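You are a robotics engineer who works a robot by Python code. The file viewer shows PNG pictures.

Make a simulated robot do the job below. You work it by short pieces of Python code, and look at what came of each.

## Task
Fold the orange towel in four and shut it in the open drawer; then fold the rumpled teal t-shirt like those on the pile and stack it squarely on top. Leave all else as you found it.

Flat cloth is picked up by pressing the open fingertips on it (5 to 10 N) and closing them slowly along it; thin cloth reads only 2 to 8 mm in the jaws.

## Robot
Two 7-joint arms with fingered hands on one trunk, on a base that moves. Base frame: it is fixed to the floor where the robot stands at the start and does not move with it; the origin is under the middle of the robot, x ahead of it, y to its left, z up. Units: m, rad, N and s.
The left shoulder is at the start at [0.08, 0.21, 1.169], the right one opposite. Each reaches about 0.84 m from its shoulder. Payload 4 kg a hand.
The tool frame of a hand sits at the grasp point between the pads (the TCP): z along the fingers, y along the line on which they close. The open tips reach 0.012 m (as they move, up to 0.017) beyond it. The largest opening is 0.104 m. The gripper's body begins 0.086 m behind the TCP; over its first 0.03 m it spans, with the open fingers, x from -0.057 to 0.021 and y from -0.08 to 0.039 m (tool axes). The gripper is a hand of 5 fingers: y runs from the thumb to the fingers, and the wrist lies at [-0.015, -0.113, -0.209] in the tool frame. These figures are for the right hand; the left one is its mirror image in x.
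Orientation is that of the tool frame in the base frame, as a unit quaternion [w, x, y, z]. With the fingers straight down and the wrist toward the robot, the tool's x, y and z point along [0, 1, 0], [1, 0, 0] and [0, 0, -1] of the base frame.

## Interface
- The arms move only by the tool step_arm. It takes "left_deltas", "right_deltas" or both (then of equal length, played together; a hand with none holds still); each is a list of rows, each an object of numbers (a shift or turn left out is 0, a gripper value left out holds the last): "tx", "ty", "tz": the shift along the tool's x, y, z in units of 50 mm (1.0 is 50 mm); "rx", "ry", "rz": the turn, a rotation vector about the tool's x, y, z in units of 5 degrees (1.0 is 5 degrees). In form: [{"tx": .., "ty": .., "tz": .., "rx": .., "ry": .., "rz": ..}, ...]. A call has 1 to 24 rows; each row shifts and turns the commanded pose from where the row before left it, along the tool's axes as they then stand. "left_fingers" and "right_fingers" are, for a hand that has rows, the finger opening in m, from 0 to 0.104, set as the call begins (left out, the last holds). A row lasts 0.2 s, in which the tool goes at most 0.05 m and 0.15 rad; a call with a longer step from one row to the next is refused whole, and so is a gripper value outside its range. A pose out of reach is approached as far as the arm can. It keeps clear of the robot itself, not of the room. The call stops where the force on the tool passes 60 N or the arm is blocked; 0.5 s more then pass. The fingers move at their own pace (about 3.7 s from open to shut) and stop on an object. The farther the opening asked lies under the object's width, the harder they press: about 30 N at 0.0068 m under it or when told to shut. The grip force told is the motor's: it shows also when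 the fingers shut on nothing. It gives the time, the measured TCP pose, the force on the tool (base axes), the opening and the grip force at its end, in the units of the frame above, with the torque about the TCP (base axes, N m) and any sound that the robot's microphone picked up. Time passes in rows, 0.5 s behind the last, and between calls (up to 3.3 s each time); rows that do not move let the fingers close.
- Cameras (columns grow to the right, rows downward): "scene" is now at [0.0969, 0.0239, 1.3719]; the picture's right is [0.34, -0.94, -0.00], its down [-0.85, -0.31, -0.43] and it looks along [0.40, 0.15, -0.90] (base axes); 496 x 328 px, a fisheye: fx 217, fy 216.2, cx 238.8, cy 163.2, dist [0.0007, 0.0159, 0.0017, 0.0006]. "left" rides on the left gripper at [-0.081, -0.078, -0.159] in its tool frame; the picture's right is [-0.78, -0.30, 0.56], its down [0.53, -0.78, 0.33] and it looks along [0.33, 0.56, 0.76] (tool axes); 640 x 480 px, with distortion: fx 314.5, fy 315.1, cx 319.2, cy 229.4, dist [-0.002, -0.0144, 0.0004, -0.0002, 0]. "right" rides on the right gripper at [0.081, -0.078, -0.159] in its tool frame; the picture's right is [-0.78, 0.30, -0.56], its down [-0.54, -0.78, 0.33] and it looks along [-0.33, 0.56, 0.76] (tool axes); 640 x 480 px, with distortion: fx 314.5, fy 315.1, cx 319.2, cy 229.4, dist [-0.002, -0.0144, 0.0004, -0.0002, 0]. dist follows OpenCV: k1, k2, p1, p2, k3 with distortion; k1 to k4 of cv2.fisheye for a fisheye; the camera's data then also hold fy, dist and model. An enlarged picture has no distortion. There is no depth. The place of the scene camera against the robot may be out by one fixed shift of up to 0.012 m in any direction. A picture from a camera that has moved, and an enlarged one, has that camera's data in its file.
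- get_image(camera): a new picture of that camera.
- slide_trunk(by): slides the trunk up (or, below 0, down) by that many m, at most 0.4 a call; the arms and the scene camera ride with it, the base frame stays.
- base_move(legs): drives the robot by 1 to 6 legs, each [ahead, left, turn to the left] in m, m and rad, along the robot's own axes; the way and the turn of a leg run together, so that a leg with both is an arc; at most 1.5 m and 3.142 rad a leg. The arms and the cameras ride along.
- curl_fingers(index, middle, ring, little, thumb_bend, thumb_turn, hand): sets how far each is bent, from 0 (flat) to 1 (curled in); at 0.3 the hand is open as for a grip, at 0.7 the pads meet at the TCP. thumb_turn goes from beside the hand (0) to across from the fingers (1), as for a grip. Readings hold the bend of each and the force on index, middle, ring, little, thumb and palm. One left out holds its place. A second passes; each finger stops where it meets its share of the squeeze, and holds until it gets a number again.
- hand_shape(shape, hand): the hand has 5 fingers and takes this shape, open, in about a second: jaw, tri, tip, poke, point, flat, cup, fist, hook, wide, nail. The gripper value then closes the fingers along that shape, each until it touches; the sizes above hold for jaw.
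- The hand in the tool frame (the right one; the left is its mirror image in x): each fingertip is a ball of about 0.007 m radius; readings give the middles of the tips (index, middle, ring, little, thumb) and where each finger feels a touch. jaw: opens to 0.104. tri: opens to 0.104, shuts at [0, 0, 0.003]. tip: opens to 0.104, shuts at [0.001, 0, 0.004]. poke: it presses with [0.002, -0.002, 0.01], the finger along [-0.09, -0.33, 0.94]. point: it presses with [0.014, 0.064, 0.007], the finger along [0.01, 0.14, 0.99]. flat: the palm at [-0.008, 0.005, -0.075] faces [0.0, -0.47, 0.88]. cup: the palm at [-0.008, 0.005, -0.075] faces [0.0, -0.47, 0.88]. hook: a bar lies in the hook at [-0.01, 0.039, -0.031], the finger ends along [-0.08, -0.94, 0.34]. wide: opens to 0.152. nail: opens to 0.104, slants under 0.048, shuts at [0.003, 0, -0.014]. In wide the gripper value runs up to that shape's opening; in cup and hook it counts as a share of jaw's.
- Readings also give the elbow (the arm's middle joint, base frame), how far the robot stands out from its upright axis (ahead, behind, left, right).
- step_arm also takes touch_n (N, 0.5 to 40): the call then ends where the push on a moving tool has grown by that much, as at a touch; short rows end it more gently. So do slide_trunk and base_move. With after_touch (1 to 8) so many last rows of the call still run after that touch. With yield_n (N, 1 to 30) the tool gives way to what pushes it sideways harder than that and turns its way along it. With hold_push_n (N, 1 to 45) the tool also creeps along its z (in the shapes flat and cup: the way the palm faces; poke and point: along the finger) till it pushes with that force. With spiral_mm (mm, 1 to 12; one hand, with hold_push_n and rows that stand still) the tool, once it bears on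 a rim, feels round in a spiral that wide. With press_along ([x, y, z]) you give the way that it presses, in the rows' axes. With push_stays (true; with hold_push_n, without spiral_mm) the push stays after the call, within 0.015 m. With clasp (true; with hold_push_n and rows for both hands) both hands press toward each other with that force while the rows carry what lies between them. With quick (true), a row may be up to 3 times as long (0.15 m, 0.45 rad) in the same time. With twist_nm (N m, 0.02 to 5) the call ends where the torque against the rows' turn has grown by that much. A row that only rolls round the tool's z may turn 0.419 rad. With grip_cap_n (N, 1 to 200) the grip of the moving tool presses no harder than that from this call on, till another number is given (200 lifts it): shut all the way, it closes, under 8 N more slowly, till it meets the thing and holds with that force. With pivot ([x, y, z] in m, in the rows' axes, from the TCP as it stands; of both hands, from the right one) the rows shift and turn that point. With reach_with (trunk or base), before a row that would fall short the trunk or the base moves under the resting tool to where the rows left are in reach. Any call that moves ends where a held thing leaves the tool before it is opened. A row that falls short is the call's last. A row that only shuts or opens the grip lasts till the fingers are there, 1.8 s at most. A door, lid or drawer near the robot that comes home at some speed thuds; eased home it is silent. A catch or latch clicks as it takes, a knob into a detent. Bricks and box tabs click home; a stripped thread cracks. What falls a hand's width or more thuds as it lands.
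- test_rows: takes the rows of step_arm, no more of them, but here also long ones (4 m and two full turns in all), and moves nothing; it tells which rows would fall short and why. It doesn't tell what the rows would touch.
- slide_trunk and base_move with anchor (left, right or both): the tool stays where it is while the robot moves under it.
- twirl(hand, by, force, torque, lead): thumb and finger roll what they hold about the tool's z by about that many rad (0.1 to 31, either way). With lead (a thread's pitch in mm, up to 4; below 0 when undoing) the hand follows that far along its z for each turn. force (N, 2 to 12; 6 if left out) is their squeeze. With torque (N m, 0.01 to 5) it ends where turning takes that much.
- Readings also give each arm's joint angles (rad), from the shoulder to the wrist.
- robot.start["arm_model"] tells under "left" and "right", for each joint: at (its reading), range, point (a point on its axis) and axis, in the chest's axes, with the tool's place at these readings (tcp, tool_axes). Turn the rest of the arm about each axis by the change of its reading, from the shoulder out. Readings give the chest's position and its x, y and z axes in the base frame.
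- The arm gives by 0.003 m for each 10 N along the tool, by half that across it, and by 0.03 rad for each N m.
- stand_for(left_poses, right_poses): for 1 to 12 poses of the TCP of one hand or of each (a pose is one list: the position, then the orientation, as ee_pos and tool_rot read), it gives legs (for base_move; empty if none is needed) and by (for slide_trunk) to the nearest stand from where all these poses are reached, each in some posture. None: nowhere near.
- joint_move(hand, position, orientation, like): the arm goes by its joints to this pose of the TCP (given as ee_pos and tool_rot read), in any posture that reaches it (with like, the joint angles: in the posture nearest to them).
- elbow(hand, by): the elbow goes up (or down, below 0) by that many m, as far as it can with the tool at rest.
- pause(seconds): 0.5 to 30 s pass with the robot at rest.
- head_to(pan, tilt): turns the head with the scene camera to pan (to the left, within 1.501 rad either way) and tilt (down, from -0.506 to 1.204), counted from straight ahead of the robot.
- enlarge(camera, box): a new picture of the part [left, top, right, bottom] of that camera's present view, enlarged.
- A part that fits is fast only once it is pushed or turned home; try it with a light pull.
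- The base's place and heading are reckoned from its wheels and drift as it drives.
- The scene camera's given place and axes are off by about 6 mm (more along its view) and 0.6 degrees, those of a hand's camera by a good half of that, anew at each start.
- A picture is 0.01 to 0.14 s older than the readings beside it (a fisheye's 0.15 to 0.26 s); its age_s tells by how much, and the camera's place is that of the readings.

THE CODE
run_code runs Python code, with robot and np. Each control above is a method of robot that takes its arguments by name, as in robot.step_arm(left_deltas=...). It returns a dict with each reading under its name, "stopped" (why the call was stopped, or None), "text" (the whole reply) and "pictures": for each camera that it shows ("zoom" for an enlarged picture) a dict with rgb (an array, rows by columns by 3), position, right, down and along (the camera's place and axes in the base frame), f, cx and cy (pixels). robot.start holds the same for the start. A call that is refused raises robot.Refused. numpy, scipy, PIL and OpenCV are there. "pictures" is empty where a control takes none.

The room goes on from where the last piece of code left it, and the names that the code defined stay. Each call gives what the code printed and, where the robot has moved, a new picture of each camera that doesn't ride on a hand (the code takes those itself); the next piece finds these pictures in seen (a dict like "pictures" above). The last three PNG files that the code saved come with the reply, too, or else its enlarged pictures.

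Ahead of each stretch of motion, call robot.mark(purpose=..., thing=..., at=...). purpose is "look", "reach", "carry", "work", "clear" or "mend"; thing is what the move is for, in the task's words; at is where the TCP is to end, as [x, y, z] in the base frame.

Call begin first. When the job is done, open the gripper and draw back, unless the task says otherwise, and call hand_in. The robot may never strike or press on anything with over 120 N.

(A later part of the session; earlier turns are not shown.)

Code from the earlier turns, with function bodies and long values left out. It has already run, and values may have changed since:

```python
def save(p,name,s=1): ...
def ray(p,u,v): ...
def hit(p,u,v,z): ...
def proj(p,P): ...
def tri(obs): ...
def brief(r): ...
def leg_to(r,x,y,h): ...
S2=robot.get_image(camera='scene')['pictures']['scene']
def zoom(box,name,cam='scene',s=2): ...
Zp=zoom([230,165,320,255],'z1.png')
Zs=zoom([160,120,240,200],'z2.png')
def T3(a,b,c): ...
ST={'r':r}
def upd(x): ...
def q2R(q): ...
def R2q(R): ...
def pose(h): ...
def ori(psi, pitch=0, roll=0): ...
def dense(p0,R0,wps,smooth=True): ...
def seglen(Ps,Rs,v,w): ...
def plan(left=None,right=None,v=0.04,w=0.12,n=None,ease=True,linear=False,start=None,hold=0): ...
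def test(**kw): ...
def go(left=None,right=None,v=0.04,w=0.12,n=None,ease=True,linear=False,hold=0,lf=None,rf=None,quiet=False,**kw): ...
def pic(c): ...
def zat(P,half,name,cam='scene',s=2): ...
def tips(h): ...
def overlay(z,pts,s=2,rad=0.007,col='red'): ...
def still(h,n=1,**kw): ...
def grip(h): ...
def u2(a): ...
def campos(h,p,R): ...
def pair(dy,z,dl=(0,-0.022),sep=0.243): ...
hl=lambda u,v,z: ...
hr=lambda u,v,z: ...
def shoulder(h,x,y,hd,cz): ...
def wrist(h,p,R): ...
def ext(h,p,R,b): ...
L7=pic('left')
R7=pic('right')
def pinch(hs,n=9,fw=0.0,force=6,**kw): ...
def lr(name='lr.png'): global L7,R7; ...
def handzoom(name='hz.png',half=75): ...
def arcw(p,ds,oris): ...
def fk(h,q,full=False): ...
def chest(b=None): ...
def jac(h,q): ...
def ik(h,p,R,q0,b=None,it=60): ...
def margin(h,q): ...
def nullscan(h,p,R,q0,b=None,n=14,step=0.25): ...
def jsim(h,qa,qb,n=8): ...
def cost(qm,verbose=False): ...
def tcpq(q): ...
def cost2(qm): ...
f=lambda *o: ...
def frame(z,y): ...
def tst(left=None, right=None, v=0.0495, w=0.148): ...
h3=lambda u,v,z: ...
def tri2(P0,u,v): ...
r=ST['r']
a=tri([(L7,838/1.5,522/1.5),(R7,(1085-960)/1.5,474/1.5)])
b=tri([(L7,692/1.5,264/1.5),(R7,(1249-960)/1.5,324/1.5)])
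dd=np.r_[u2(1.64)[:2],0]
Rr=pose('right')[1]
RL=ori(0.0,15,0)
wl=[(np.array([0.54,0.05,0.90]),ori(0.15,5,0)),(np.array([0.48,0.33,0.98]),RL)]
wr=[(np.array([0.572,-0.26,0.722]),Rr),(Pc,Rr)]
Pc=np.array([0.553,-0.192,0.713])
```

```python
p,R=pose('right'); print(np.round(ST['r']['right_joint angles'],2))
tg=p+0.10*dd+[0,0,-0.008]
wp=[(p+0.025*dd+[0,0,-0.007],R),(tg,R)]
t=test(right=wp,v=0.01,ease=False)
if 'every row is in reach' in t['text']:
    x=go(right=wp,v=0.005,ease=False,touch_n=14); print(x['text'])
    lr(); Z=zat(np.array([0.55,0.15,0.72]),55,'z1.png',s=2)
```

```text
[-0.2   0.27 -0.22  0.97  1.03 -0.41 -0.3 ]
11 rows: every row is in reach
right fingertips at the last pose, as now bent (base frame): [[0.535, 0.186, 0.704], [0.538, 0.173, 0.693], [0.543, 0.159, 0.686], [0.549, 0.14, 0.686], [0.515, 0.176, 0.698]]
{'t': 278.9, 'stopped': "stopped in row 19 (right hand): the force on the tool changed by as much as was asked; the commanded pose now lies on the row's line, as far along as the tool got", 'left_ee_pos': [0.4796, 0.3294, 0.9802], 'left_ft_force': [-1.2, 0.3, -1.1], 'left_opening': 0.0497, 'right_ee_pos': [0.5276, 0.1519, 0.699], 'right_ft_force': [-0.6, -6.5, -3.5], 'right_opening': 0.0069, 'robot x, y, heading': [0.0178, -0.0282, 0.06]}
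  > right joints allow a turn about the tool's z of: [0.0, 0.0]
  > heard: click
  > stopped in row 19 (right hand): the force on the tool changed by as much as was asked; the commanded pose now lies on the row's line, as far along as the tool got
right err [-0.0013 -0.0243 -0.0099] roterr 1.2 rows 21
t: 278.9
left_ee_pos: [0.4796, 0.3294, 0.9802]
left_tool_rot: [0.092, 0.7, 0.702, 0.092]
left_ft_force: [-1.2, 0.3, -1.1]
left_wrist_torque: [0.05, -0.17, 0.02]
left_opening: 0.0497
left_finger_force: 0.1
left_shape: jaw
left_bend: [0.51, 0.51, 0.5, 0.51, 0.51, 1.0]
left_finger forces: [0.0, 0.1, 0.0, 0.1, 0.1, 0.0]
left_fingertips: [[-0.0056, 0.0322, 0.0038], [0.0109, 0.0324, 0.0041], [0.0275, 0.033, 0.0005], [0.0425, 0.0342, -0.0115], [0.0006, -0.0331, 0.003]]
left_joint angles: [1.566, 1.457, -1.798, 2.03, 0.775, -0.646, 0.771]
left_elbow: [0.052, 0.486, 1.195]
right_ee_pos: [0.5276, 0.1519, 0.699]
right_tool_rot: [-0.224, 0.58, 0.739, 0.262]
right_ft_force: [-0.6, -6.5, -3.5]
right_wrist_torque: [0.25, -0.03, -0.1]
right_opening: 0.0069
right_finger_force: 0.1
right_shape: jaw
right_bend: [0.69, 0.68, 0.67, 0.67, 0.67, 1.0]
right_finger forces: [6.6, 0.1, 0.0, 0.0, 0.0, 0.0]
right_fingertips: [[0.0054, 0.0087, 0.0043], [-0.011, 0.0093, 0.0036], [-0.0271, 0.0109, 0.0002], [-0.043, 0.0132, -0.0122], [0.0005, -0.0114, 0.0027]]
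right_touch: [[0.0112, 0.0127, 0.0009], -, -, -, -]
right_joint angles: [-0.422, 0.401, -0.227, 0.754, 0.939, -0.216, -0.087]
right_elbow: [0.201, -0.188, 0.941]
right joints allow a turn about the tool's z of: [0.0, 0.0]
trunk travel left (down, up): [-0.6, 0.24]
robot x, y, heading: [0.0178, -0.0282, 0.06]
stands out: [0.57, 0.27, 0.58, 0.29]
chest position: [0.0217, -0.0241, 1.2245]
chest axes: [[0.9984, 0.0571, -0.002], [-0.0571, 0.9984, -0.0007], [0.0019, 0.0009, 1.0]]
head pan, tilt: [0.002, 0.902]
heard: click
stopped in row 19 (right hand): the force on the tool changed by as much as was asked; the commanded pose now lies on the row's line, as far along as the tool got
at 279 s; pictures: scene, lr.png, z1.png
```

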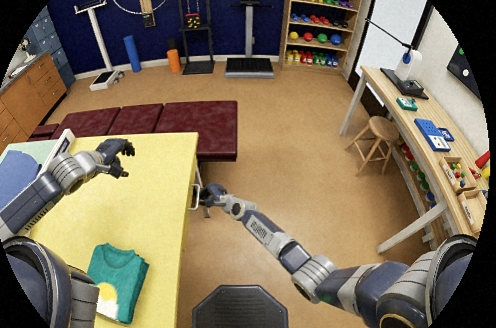

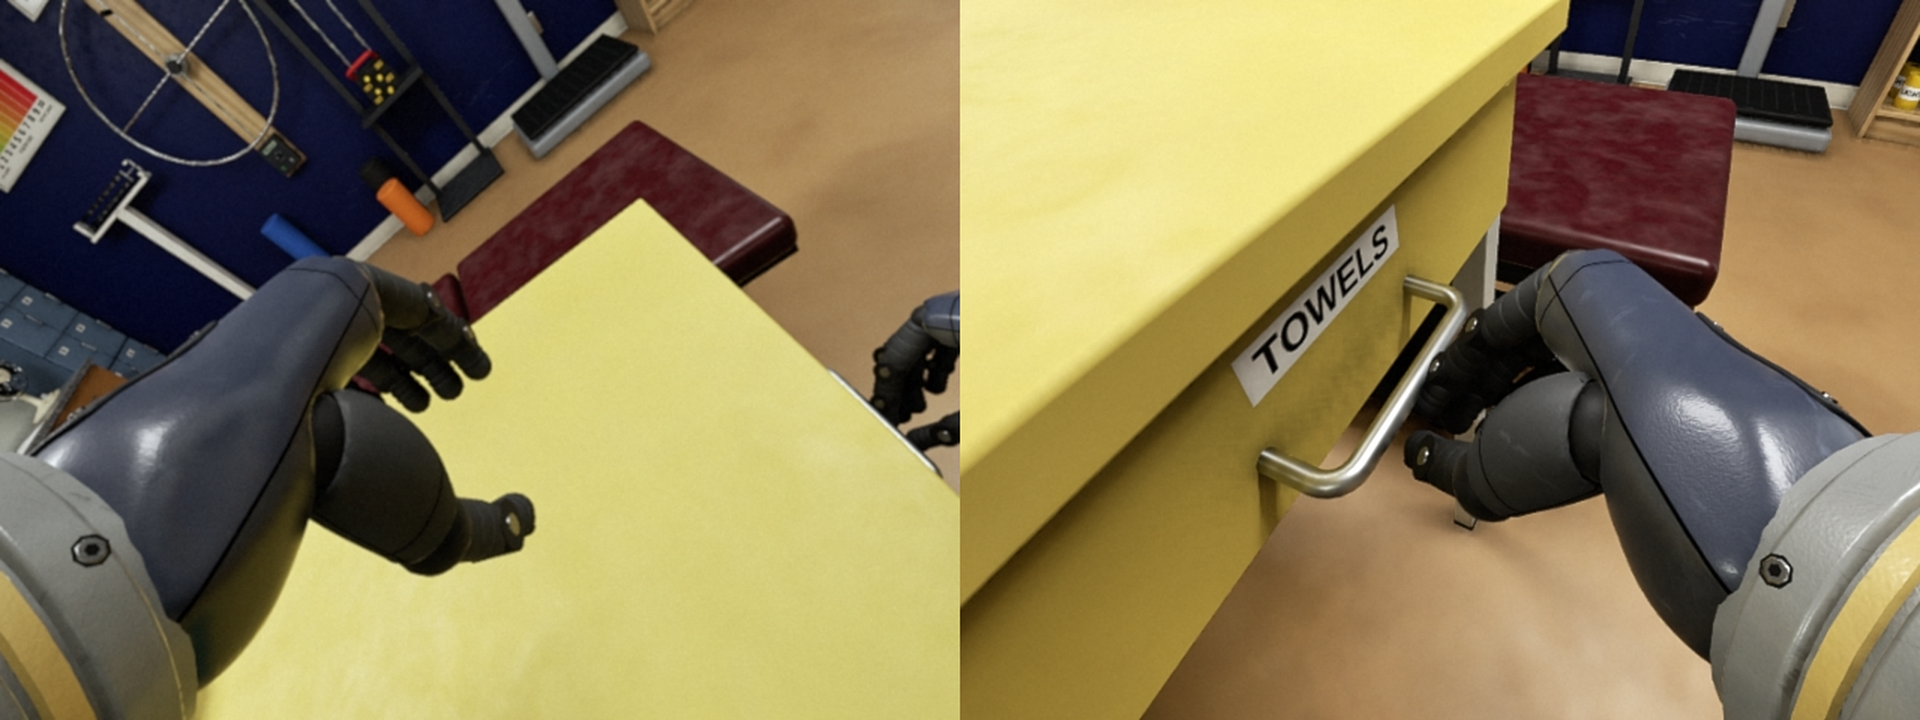

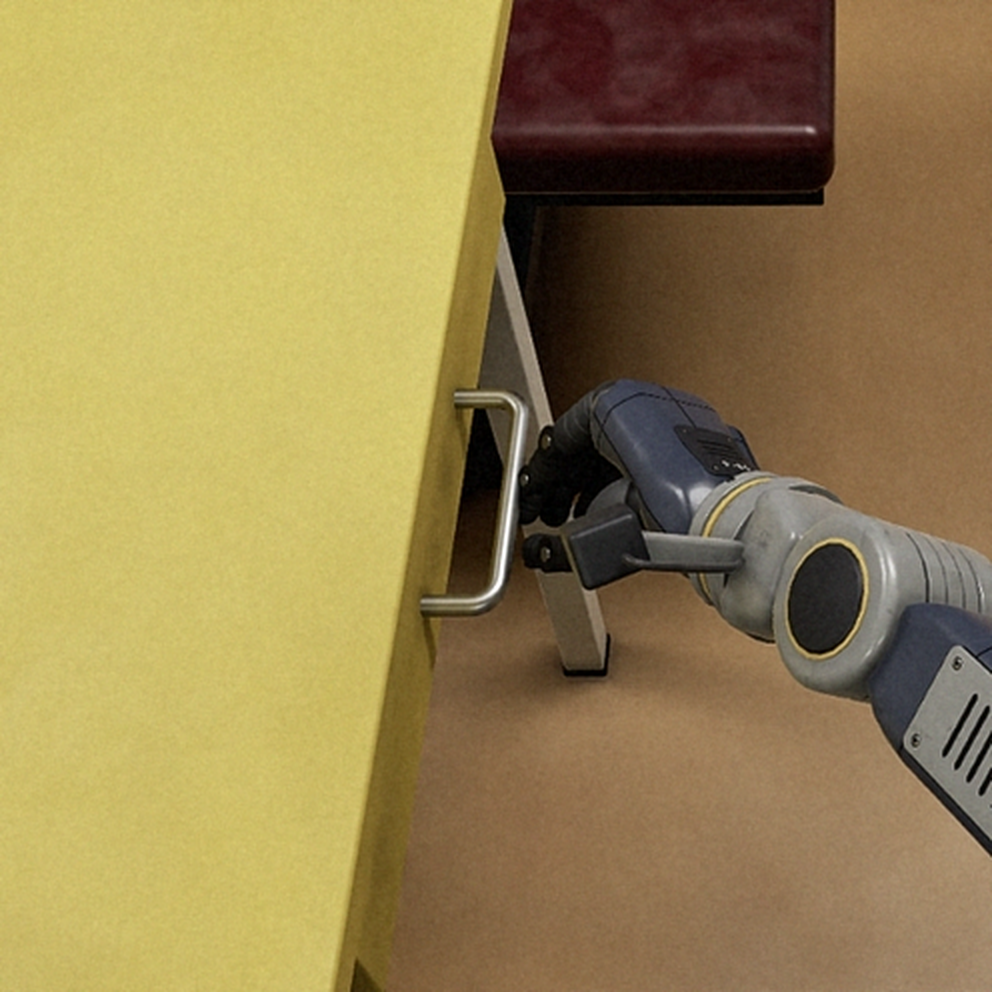

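```python
p,R=pose('right')
wr=[(p-0.06*dd+[0,0,0.01],R),(np.array([0.50,-0.08,0.84]),ori(0.15,12,20)),(np.array([0.45,-0.25,0.99]),ori(0.15,20,0))]
if tst(right=wr):
    robot.mark(purpose='clear',thing='drawer',at=[0.45,-0.25,0.99])
    x=go(right=wr,v=0.045,rf=0.05)
    print(np.round(x['right_joint angles'],2),x['right_elbow'])
    Z=zat(np.array([0.55,0.18,0.72]),45,'z1.png',s=2)
    leg=leg_to(x,0.0,-0.03,1.68); print(leg)
```

```text
every row is in reach
{'t': 282.8, 'stopped': None, 'left_ee_pos': [0.48, 0.3289, 0.9801], 'left_ft_force': [-1.0, 0.1, -1.1], 'left_opening': 0.0497, 'right_ee_pos': [0.4521, -0.2515, 0.9916], 'right_ft_force': [-1.1, 2.9, 0.5], 'right_opening': 0.0501, 'robot x, y, heading': [0.0179, -0.0284, 0.058]}
  > right joints allow a turn about the tool's z of: [1.396, -4.189]
right err [ 0.0021 -0.0015  0.0016] roterr 0.7 rows 13
[ 0.19 -0.02  0.24  2.36  0.45 -1.42 -0.37] [0.088, -0.223, 0.925]
[-0.014294162944853622, 0.014136464689475945, 1.6219999999999999]
at 283 s; pictures: scene, z1.png
```

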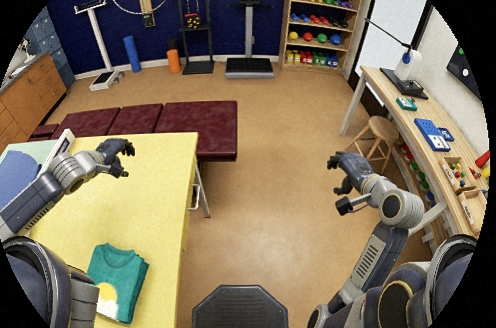

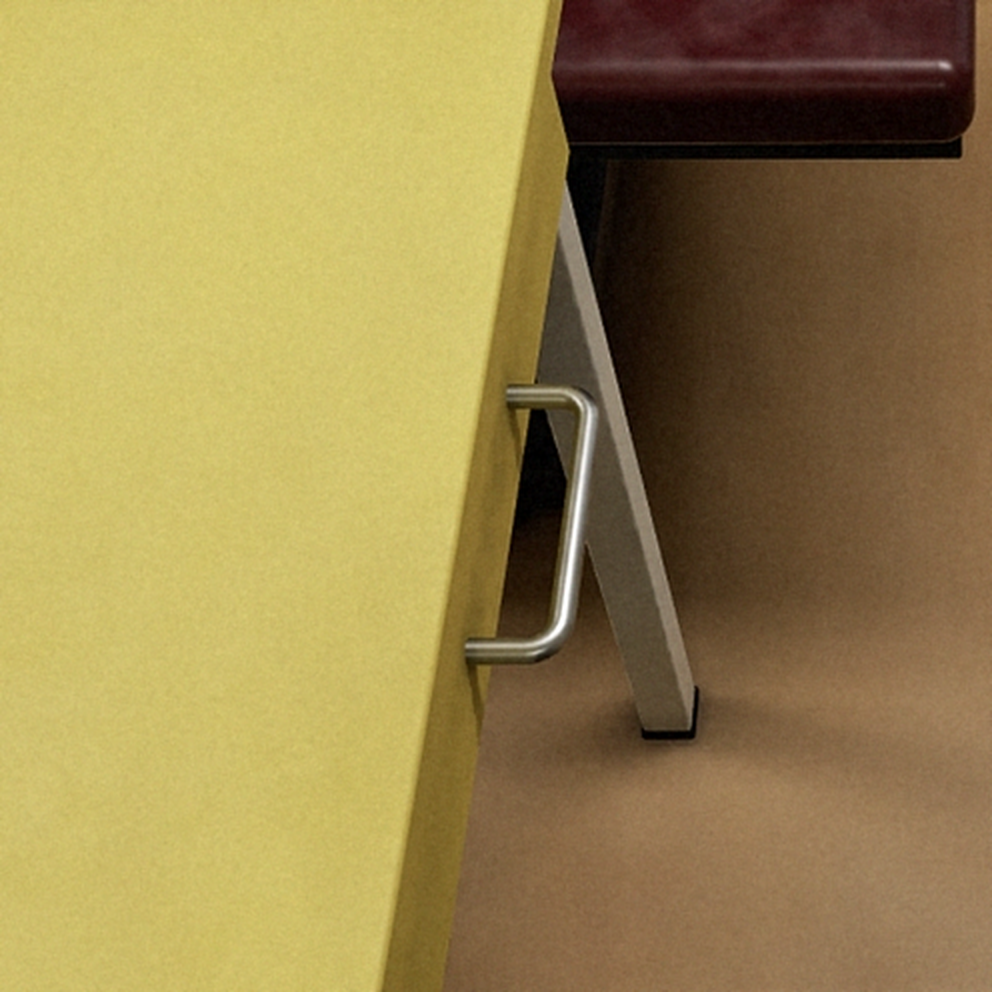

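```python
print('right foot',hit(Z,668/2,735/2,0.0).round(3)); print('left foot?',hit(S2,380/2,557/2,0.0).round(3))
robot.mark(purpose='reach',thing='teal t-shirt',at=[-0.38,0.42,0.98])
x=upd(robot.base_move(legs=[leg_to(ST['r'],0.0,-0.03,1.66)])); brief(x)
S=pic('scene'); save(S,'s.png',2)
Zs=zat(np.array([-0.19,0.66,0.83]),32,'zs.png',s=2)
lr()
```

```text
right foot [0.757 0.245 0.   ]
left foot? [-0.317  0.172  0.   ]
{'t': 287.1, 'stopped': None, 'left_ee_pos': [-0.3713, 0.4193, 0.9801], 'left_ft_force': [-1.0, 0.0, -1.0], 'left_opening': 0.0497, 'right_ee_pos': [0.2099, 0.4149, 0.9914], 'right_ft_force': [-0.7, -1.2, -0.2], 'right_opening': 0.0501, 'robot x, y, heading': [-0.0, -0.025, 1.67]}
at 287 s; pictures: scene, s.png, zs.png, lr.png
```

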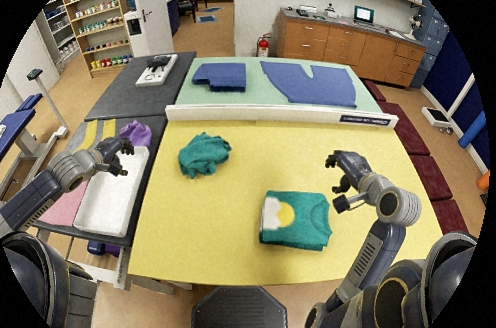

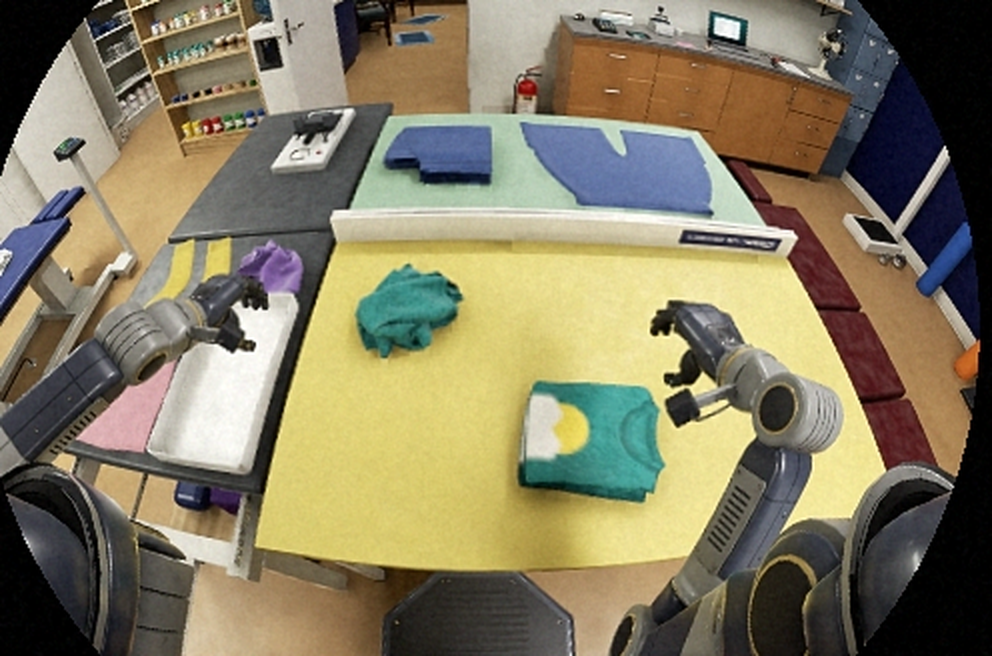

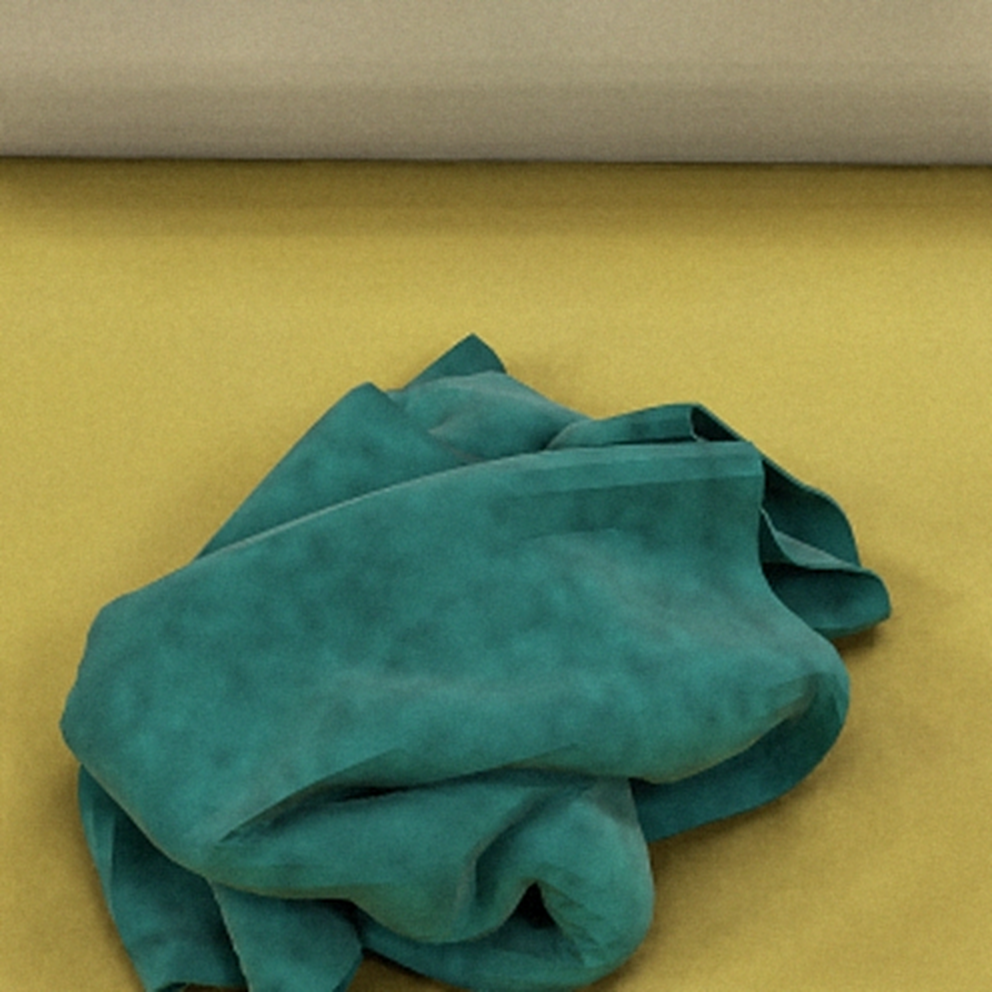

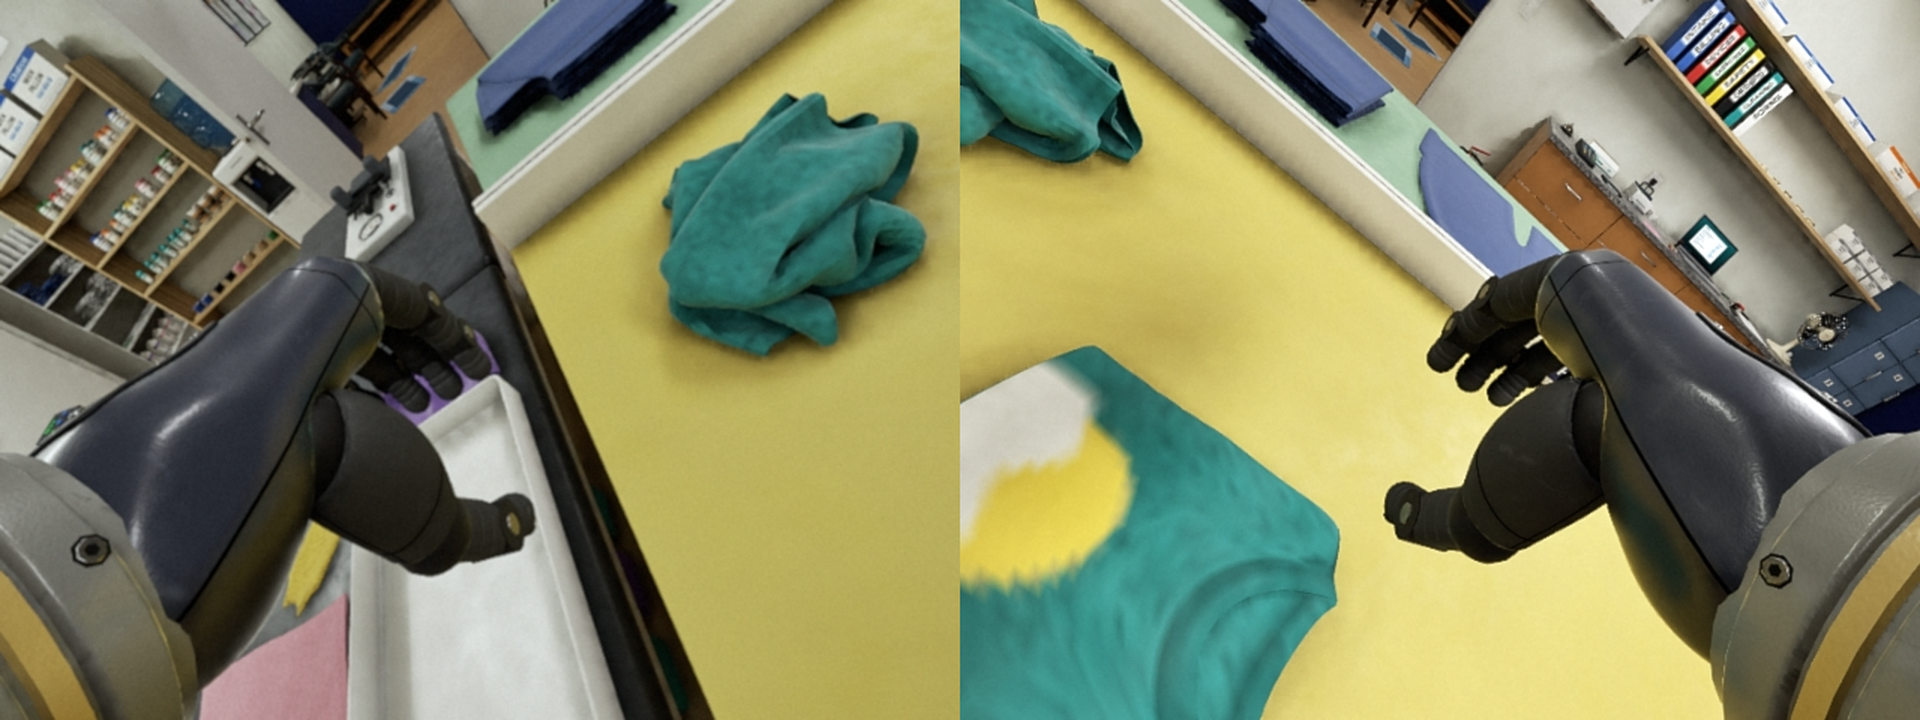

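```python
Zs=zat(np.array([-0.19,0.63,0.83]),36,'zs.png',s=2)
ZL=zoom([410,40,650-10,250],'zl.png','left',2)
ZR=zoom([0,0,160,120],'zr.png','right',2)
```

```text
at 287 s; pictures: zs.png, zl.png, zr.png
```

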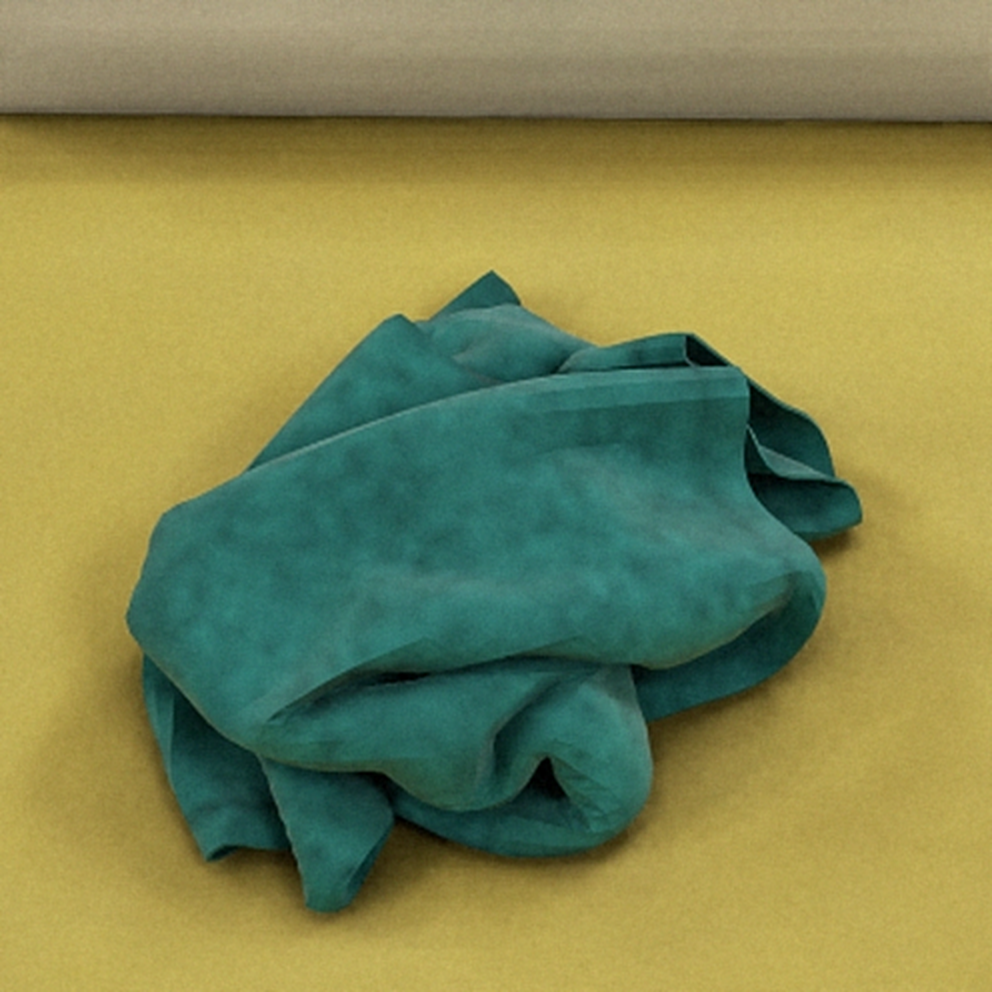

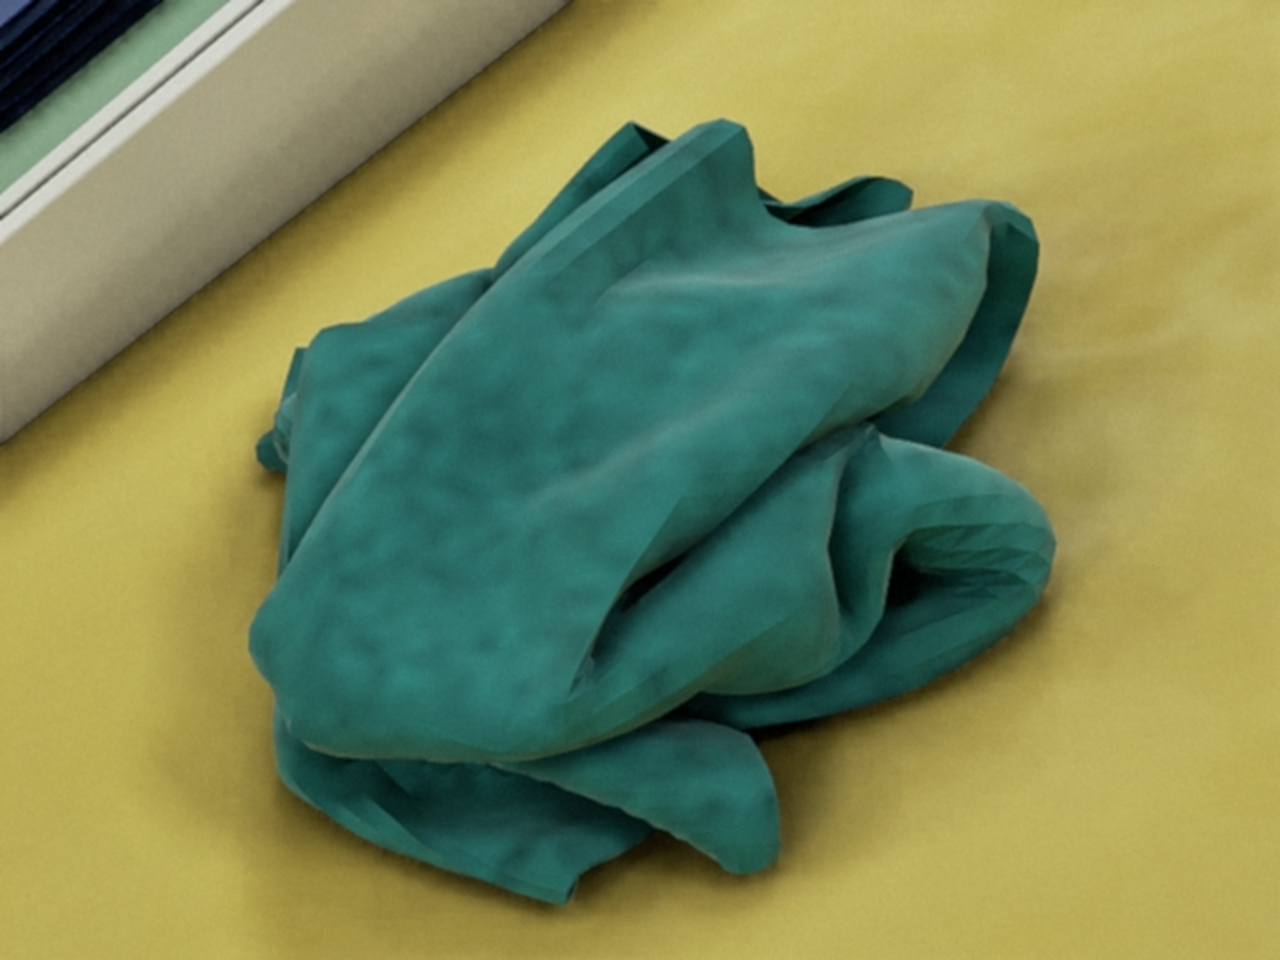

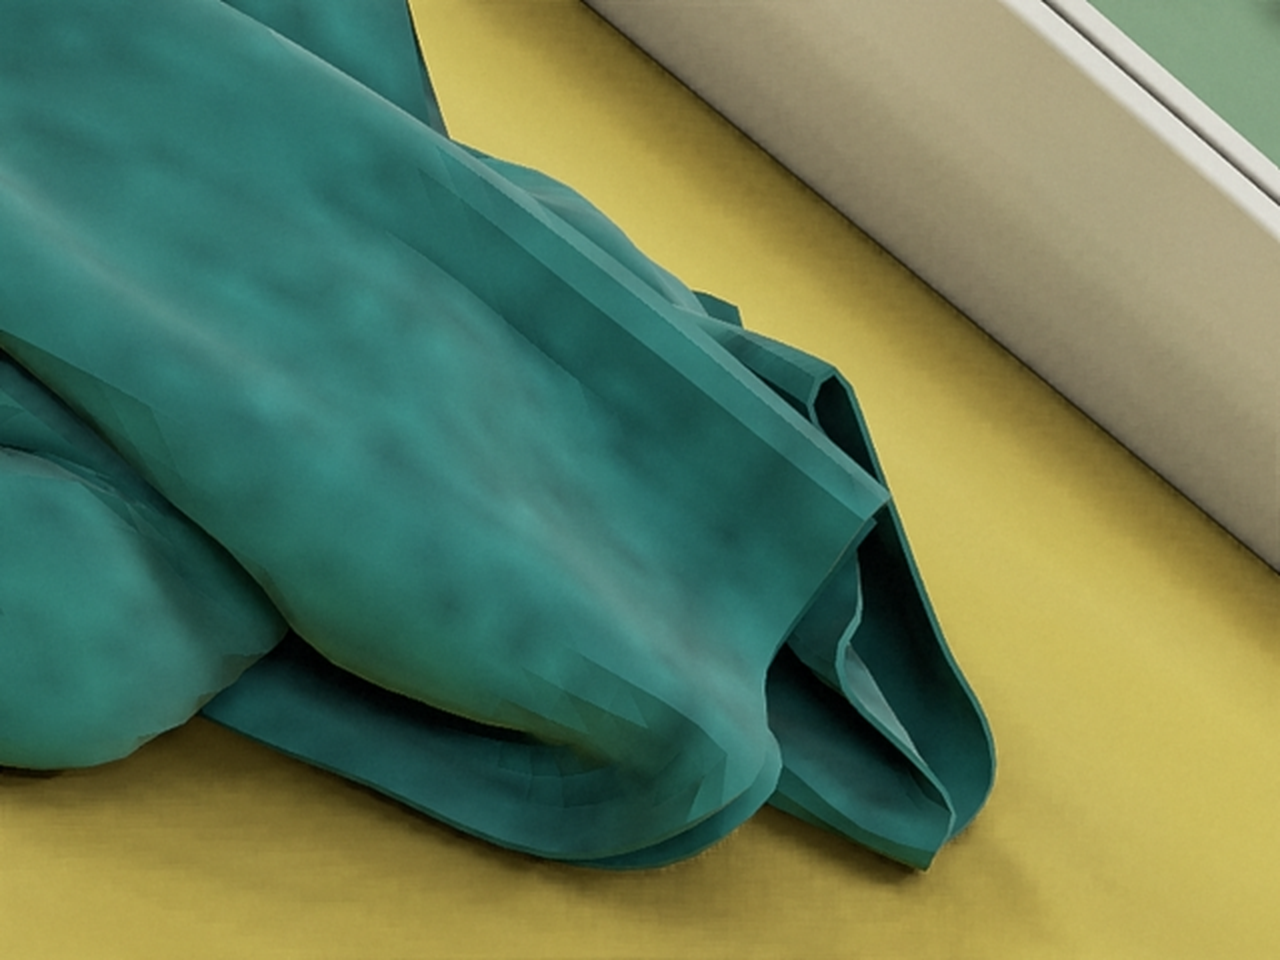

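```python
def T(*obs):
    P,e=tri([(p,u/2,v/2) for p,u,v in obs]); return P.round(4),e
print('H1',T((ZL,738,124),(ZR,888,495)),T((Zs,743,371),(ZR,888,495)),T((Zs,743,371),(ZL,738,124)))
print('cuff top',T((ZL,632,123),(ZR,835,370)),T((Zs,690,335),(ZR,835,370)))
print('cuff low',T((ZL,912,195),(ZR,930,866)),T((Zs,861,520),(ZR,930,866)))
print('hem bend',T((ZL,770,215),(ZR,766,690)),T((Zs,752,495),(ZR,766,690)))
print('seam',T((Zs,540,380),(ZL,545,245)), T((Zs,540,380),(ZR,470,170)))
print('hem roll',T((ZL,1000,205),(ZR,750,790)))
```

```text
H1 (array([-0.1203,  0.6508,  0.8589]), [0.0053, 0.0053]) (array([-0.1282,  0.6659,  0.8558]), [0.0004, 0.0004]) (array([-0.1237,  0.6506,  0.8616]), [0.0076, 0.0076])
cuff top (array([-0.1384,  0.6575,  0.8697]), [0.0031, 0.0031]) (array([-0.1429,  0.6661,  0.8686]), [0.0006, 0.0006])
cuff low (array([-0.0884,  0.6458,  0.8093]), [0.0023, 0.0023]) (array([-0.094 ,  0.6571,  0.8041]), [0.0008, 0.0008])
hem bend (array([-0.1199,  0.642 ,  0.8258]), [0.0027, 0.0027]) (array([-0.1259,  0.6502,  0.818 ]), [0.0018, 0.0018])
seam (array([-0.1767,  0.6288,  0.8775]), [0.0056, 0.0056]) (array([-0.1816,  0.6371,  0.8726]), [0.0029, 0.0029])
hem roll (array([-0.0945,  0.6069,  0.8282]), [0.0027, 0.0027])
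at 287 s; pictures: none, as the robot has not moved
```

```python
Rg=ori(2.0,5,-8)
Pa=np.array([-0.118,0.632,0.905])
wr=[(np.array([0.06,0.55,0.97]),ori(1.9,12,-3)),(Pa,Rg)]
ok=tst(right=wr+[(Pa+[-0.008,0.015,-0.06],Rg)])
if ok:
    robot.mark(purpose='reach',thing='teal t-shirt',at=[-0.125,0.648,0.852])
    x=go(right=wr,v=0.045,rf=0.04)
    print(np.round(x['right_joint angles'],2),x['right_elbow']); print(tips('right').round(3))
    ZR2=zat(np.array([-0.125,0.655,0.86]),90,'zr.png','right',2)
    ZL2=zat(np.array([-0.125,0.655,0.86]),60,'zl.png','left',2)
```

```text
every row is in reach
{'t': 289.7, 'stopped': None, 'left_ee_pos': [-0.3715, 0.4193, 0.9801], 'left_ft_force': [-1.1, -0.1, -0.8], 'left_opening': 0.0497, 'right_ee_pos': [-0.1186, 0.6322, 0.905], 'right_ft_force': [-0.2, -3.1, 1.3], 'right_opening': 0.0391, 'robot x, y, heading': [-0.0, -0.025, 1.669]}
  > right joints allow a turn about the tool's z of: [1.047, -1.047]
right err [-0.0006  0.0002  0.    ] roterr 0.2 rows 11
[-0.41  0.91 -0.16  0.87 -0.15 -1.08  0.2 ] [0.097, 0.272, 1.025]
[[-0.135  0.654  0.903]
 [-0.119  0.662  0.904]
 [-0.106  0.669  0.911]
 [-0.093  0.675  0.925]
 [-0.106  0.607  0.9  ]]
at 290 s; pictures: scene, zr.png, zl.png
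```

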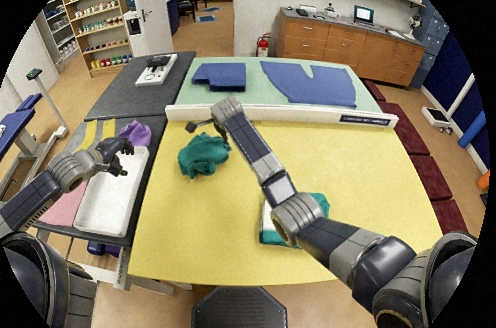

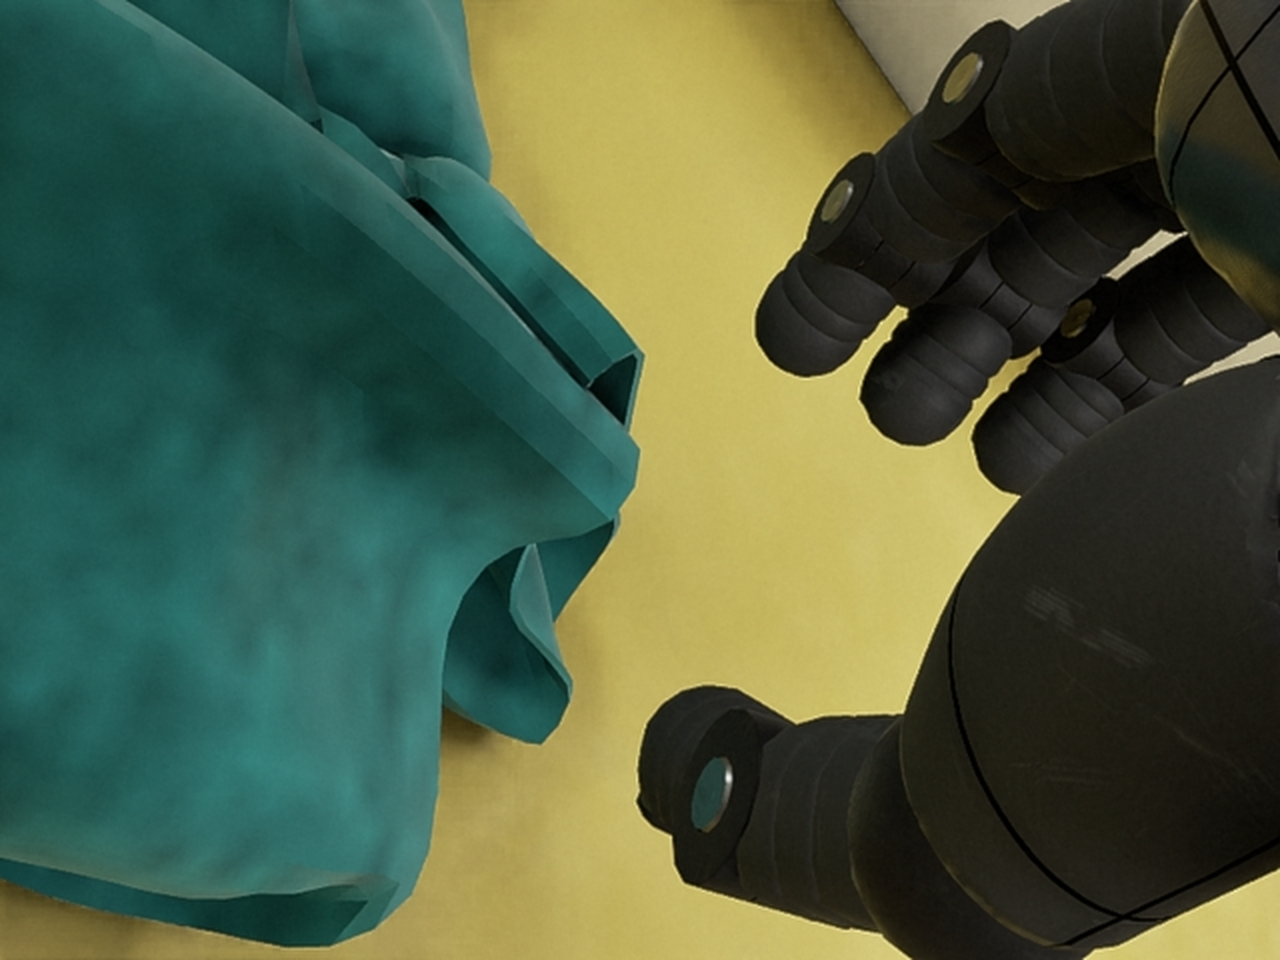

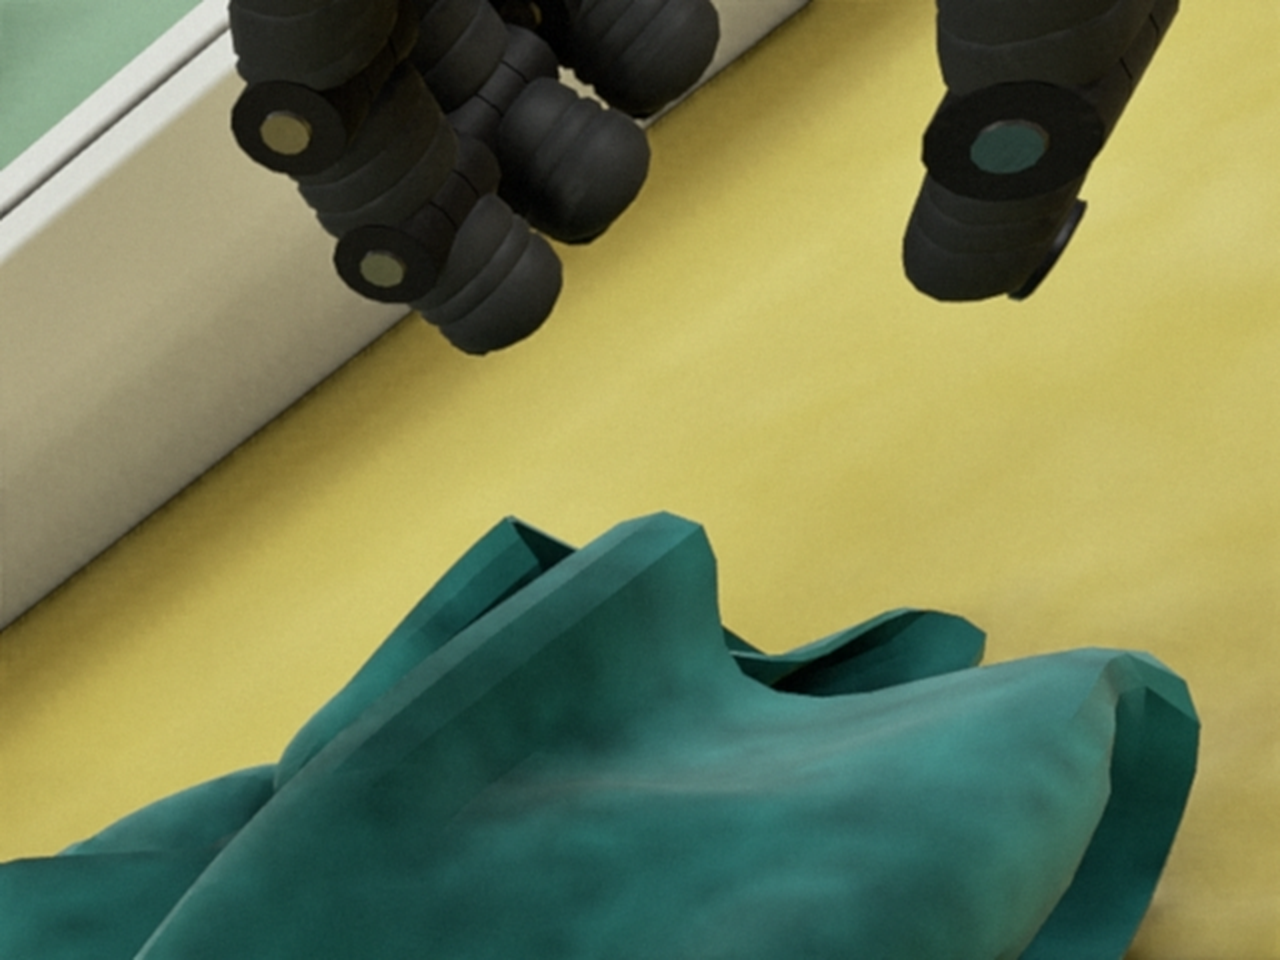

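```python
print('H1',T((ZR2,637,455),(ZR,888,495)),T((ZR2,637,455),(ZL2,668,513)))
print('H1b',T((ZR2,614,517),(ZR,868,522)),T((ZR2,630,487),(ZL2,703,526)))
print('cuff top',T((ZR2,641,354),(ZR,835,368)),T((ZR2,641,354),(ZL2,511,517)))
print('cuff front',T((ZR2,590,385),(ZR,810,408)),T((ZR2,590,385),(ZL2,541,568)))
print('cuff low',T((ZR2,541,743),(ZR,930,868)))
print('cuff mid',T((ZR2,530,545),(ZR,848,645)))
print('cuff back',T((ZR2,618,520),(ZR,990,740)))
tp=tips('right'); print(proj(ZL2,tp[0])*2,proj(ZL2,tp[4])*2,proj(ZR2,tp[0])*2,proj(ZR2,tp[4])*2)
```

```text
H1 (array([-0.1269,  0.6619,  0.8565]), [0.0014, 0.0014]) (array([-0.1232,  0.6584,  0.8537]), [0.0052, 0.0052])
H1b (array([-0.1223,  0.653 ,  0.8553]), [0.0013, 0.0013]) (array([-0.1185,  0.6598,  0.8468]), [0.0051, 0.0051])
cuff top (array([-0.1407,  0.6609,  0.8702]), [0.0012, 0.0012]) (array([-0.1385,  0.6614,  0.8654]), [0.0026, 0.0026])
cuff front (array([-0.1403,  0.6571,  0.8626]), [0.0016, 0.0016]) (array([-0.1383,  0.6572,  0.8576]), [0.0026, 0.0026])
cuff low (array([-0.0906,  0.6507,  0.8077]), [0.0002, 0.0002])
cuff mid (array([-0.1214,  0.656 ,  0.8301]), [0.0012, 0.0012])
cuff back (array([-0.1103,  0.6842,  0.8144]), [0.0008, 0.0008])
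[[482.37649301 286.39964939]] [[972.95206712 218.76245411]] [[807.05105499 341.30044017]] [[706.802134   798.66630825]]
at 290 s; pictures: none, as the robot has not moved
```

```python
sdir=np.array([0.914,0.407,0]); ndir=np.array([-0.407,0.914,0])
Rg=ori(1.42,7,0)
idx=0.165*sdir+0.678*ndir+[0,0,0.853]
Pg=idx-Rg@np.array([0.006,0.0305,0.004]); print(Pg, ext('right',Pg,Rg,(0,-0.025,1.669,1.224)))
wr=[(Pg+[0.002,0,0.028],Rg),(Pg,Rg)]
if tst(right=wr):
    x=go(right=wr,v=0.02,rf=0.046)
    print(np.round(x['right_joint angles'],2)); tp=tips('right'); print(np.c_[tp@sdir,tp@ndir,tp[:,2]].round(3))
    ZR2=zat(np.array([-0.125,0.655,0.855]),80,'zr.png','right',2)
    ZL2=zat(np.array([-0.125,0.655,0.86]),50,'zl.png','left',2)
```

```text
[-0.12382505  0.65553459  0.85325317] 0.579
every row is in reach
{'t': 292.2, 'stopped': None, 'left_ee_pos': [-0.3716, 0.4194, 0.98], 'left_ft_force': [-0.7, 0.0, -0.8], 'left_opening': 0.0497, 'right_ee_pos': [-0.1237, 0.6556, 0.8542], 'right_ft_force': [-0.1, -1.4, -0.3], 'right_opening': 0.0451, 'robot x, y, heading': [-0.0, -0.025, 1.669]}
  > right joints allow a turn about the tool's z of: [0.175, -1.396]
right err [0.0001 0.0001 0.0009] roterr 0.2 rows 8
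[-0.51  1.05 -0.16  0.43 -0.51 -1.    1.05]
[[0.165 0.678 0.854]
 [0.18  0.67  0.854]
 [0.192 0.66  0.858]
 [0.206 0.653 0.869]
 [0.137 0.624 0.848]]
at 292 s; pictures: scene, zr.png, zl.png
```

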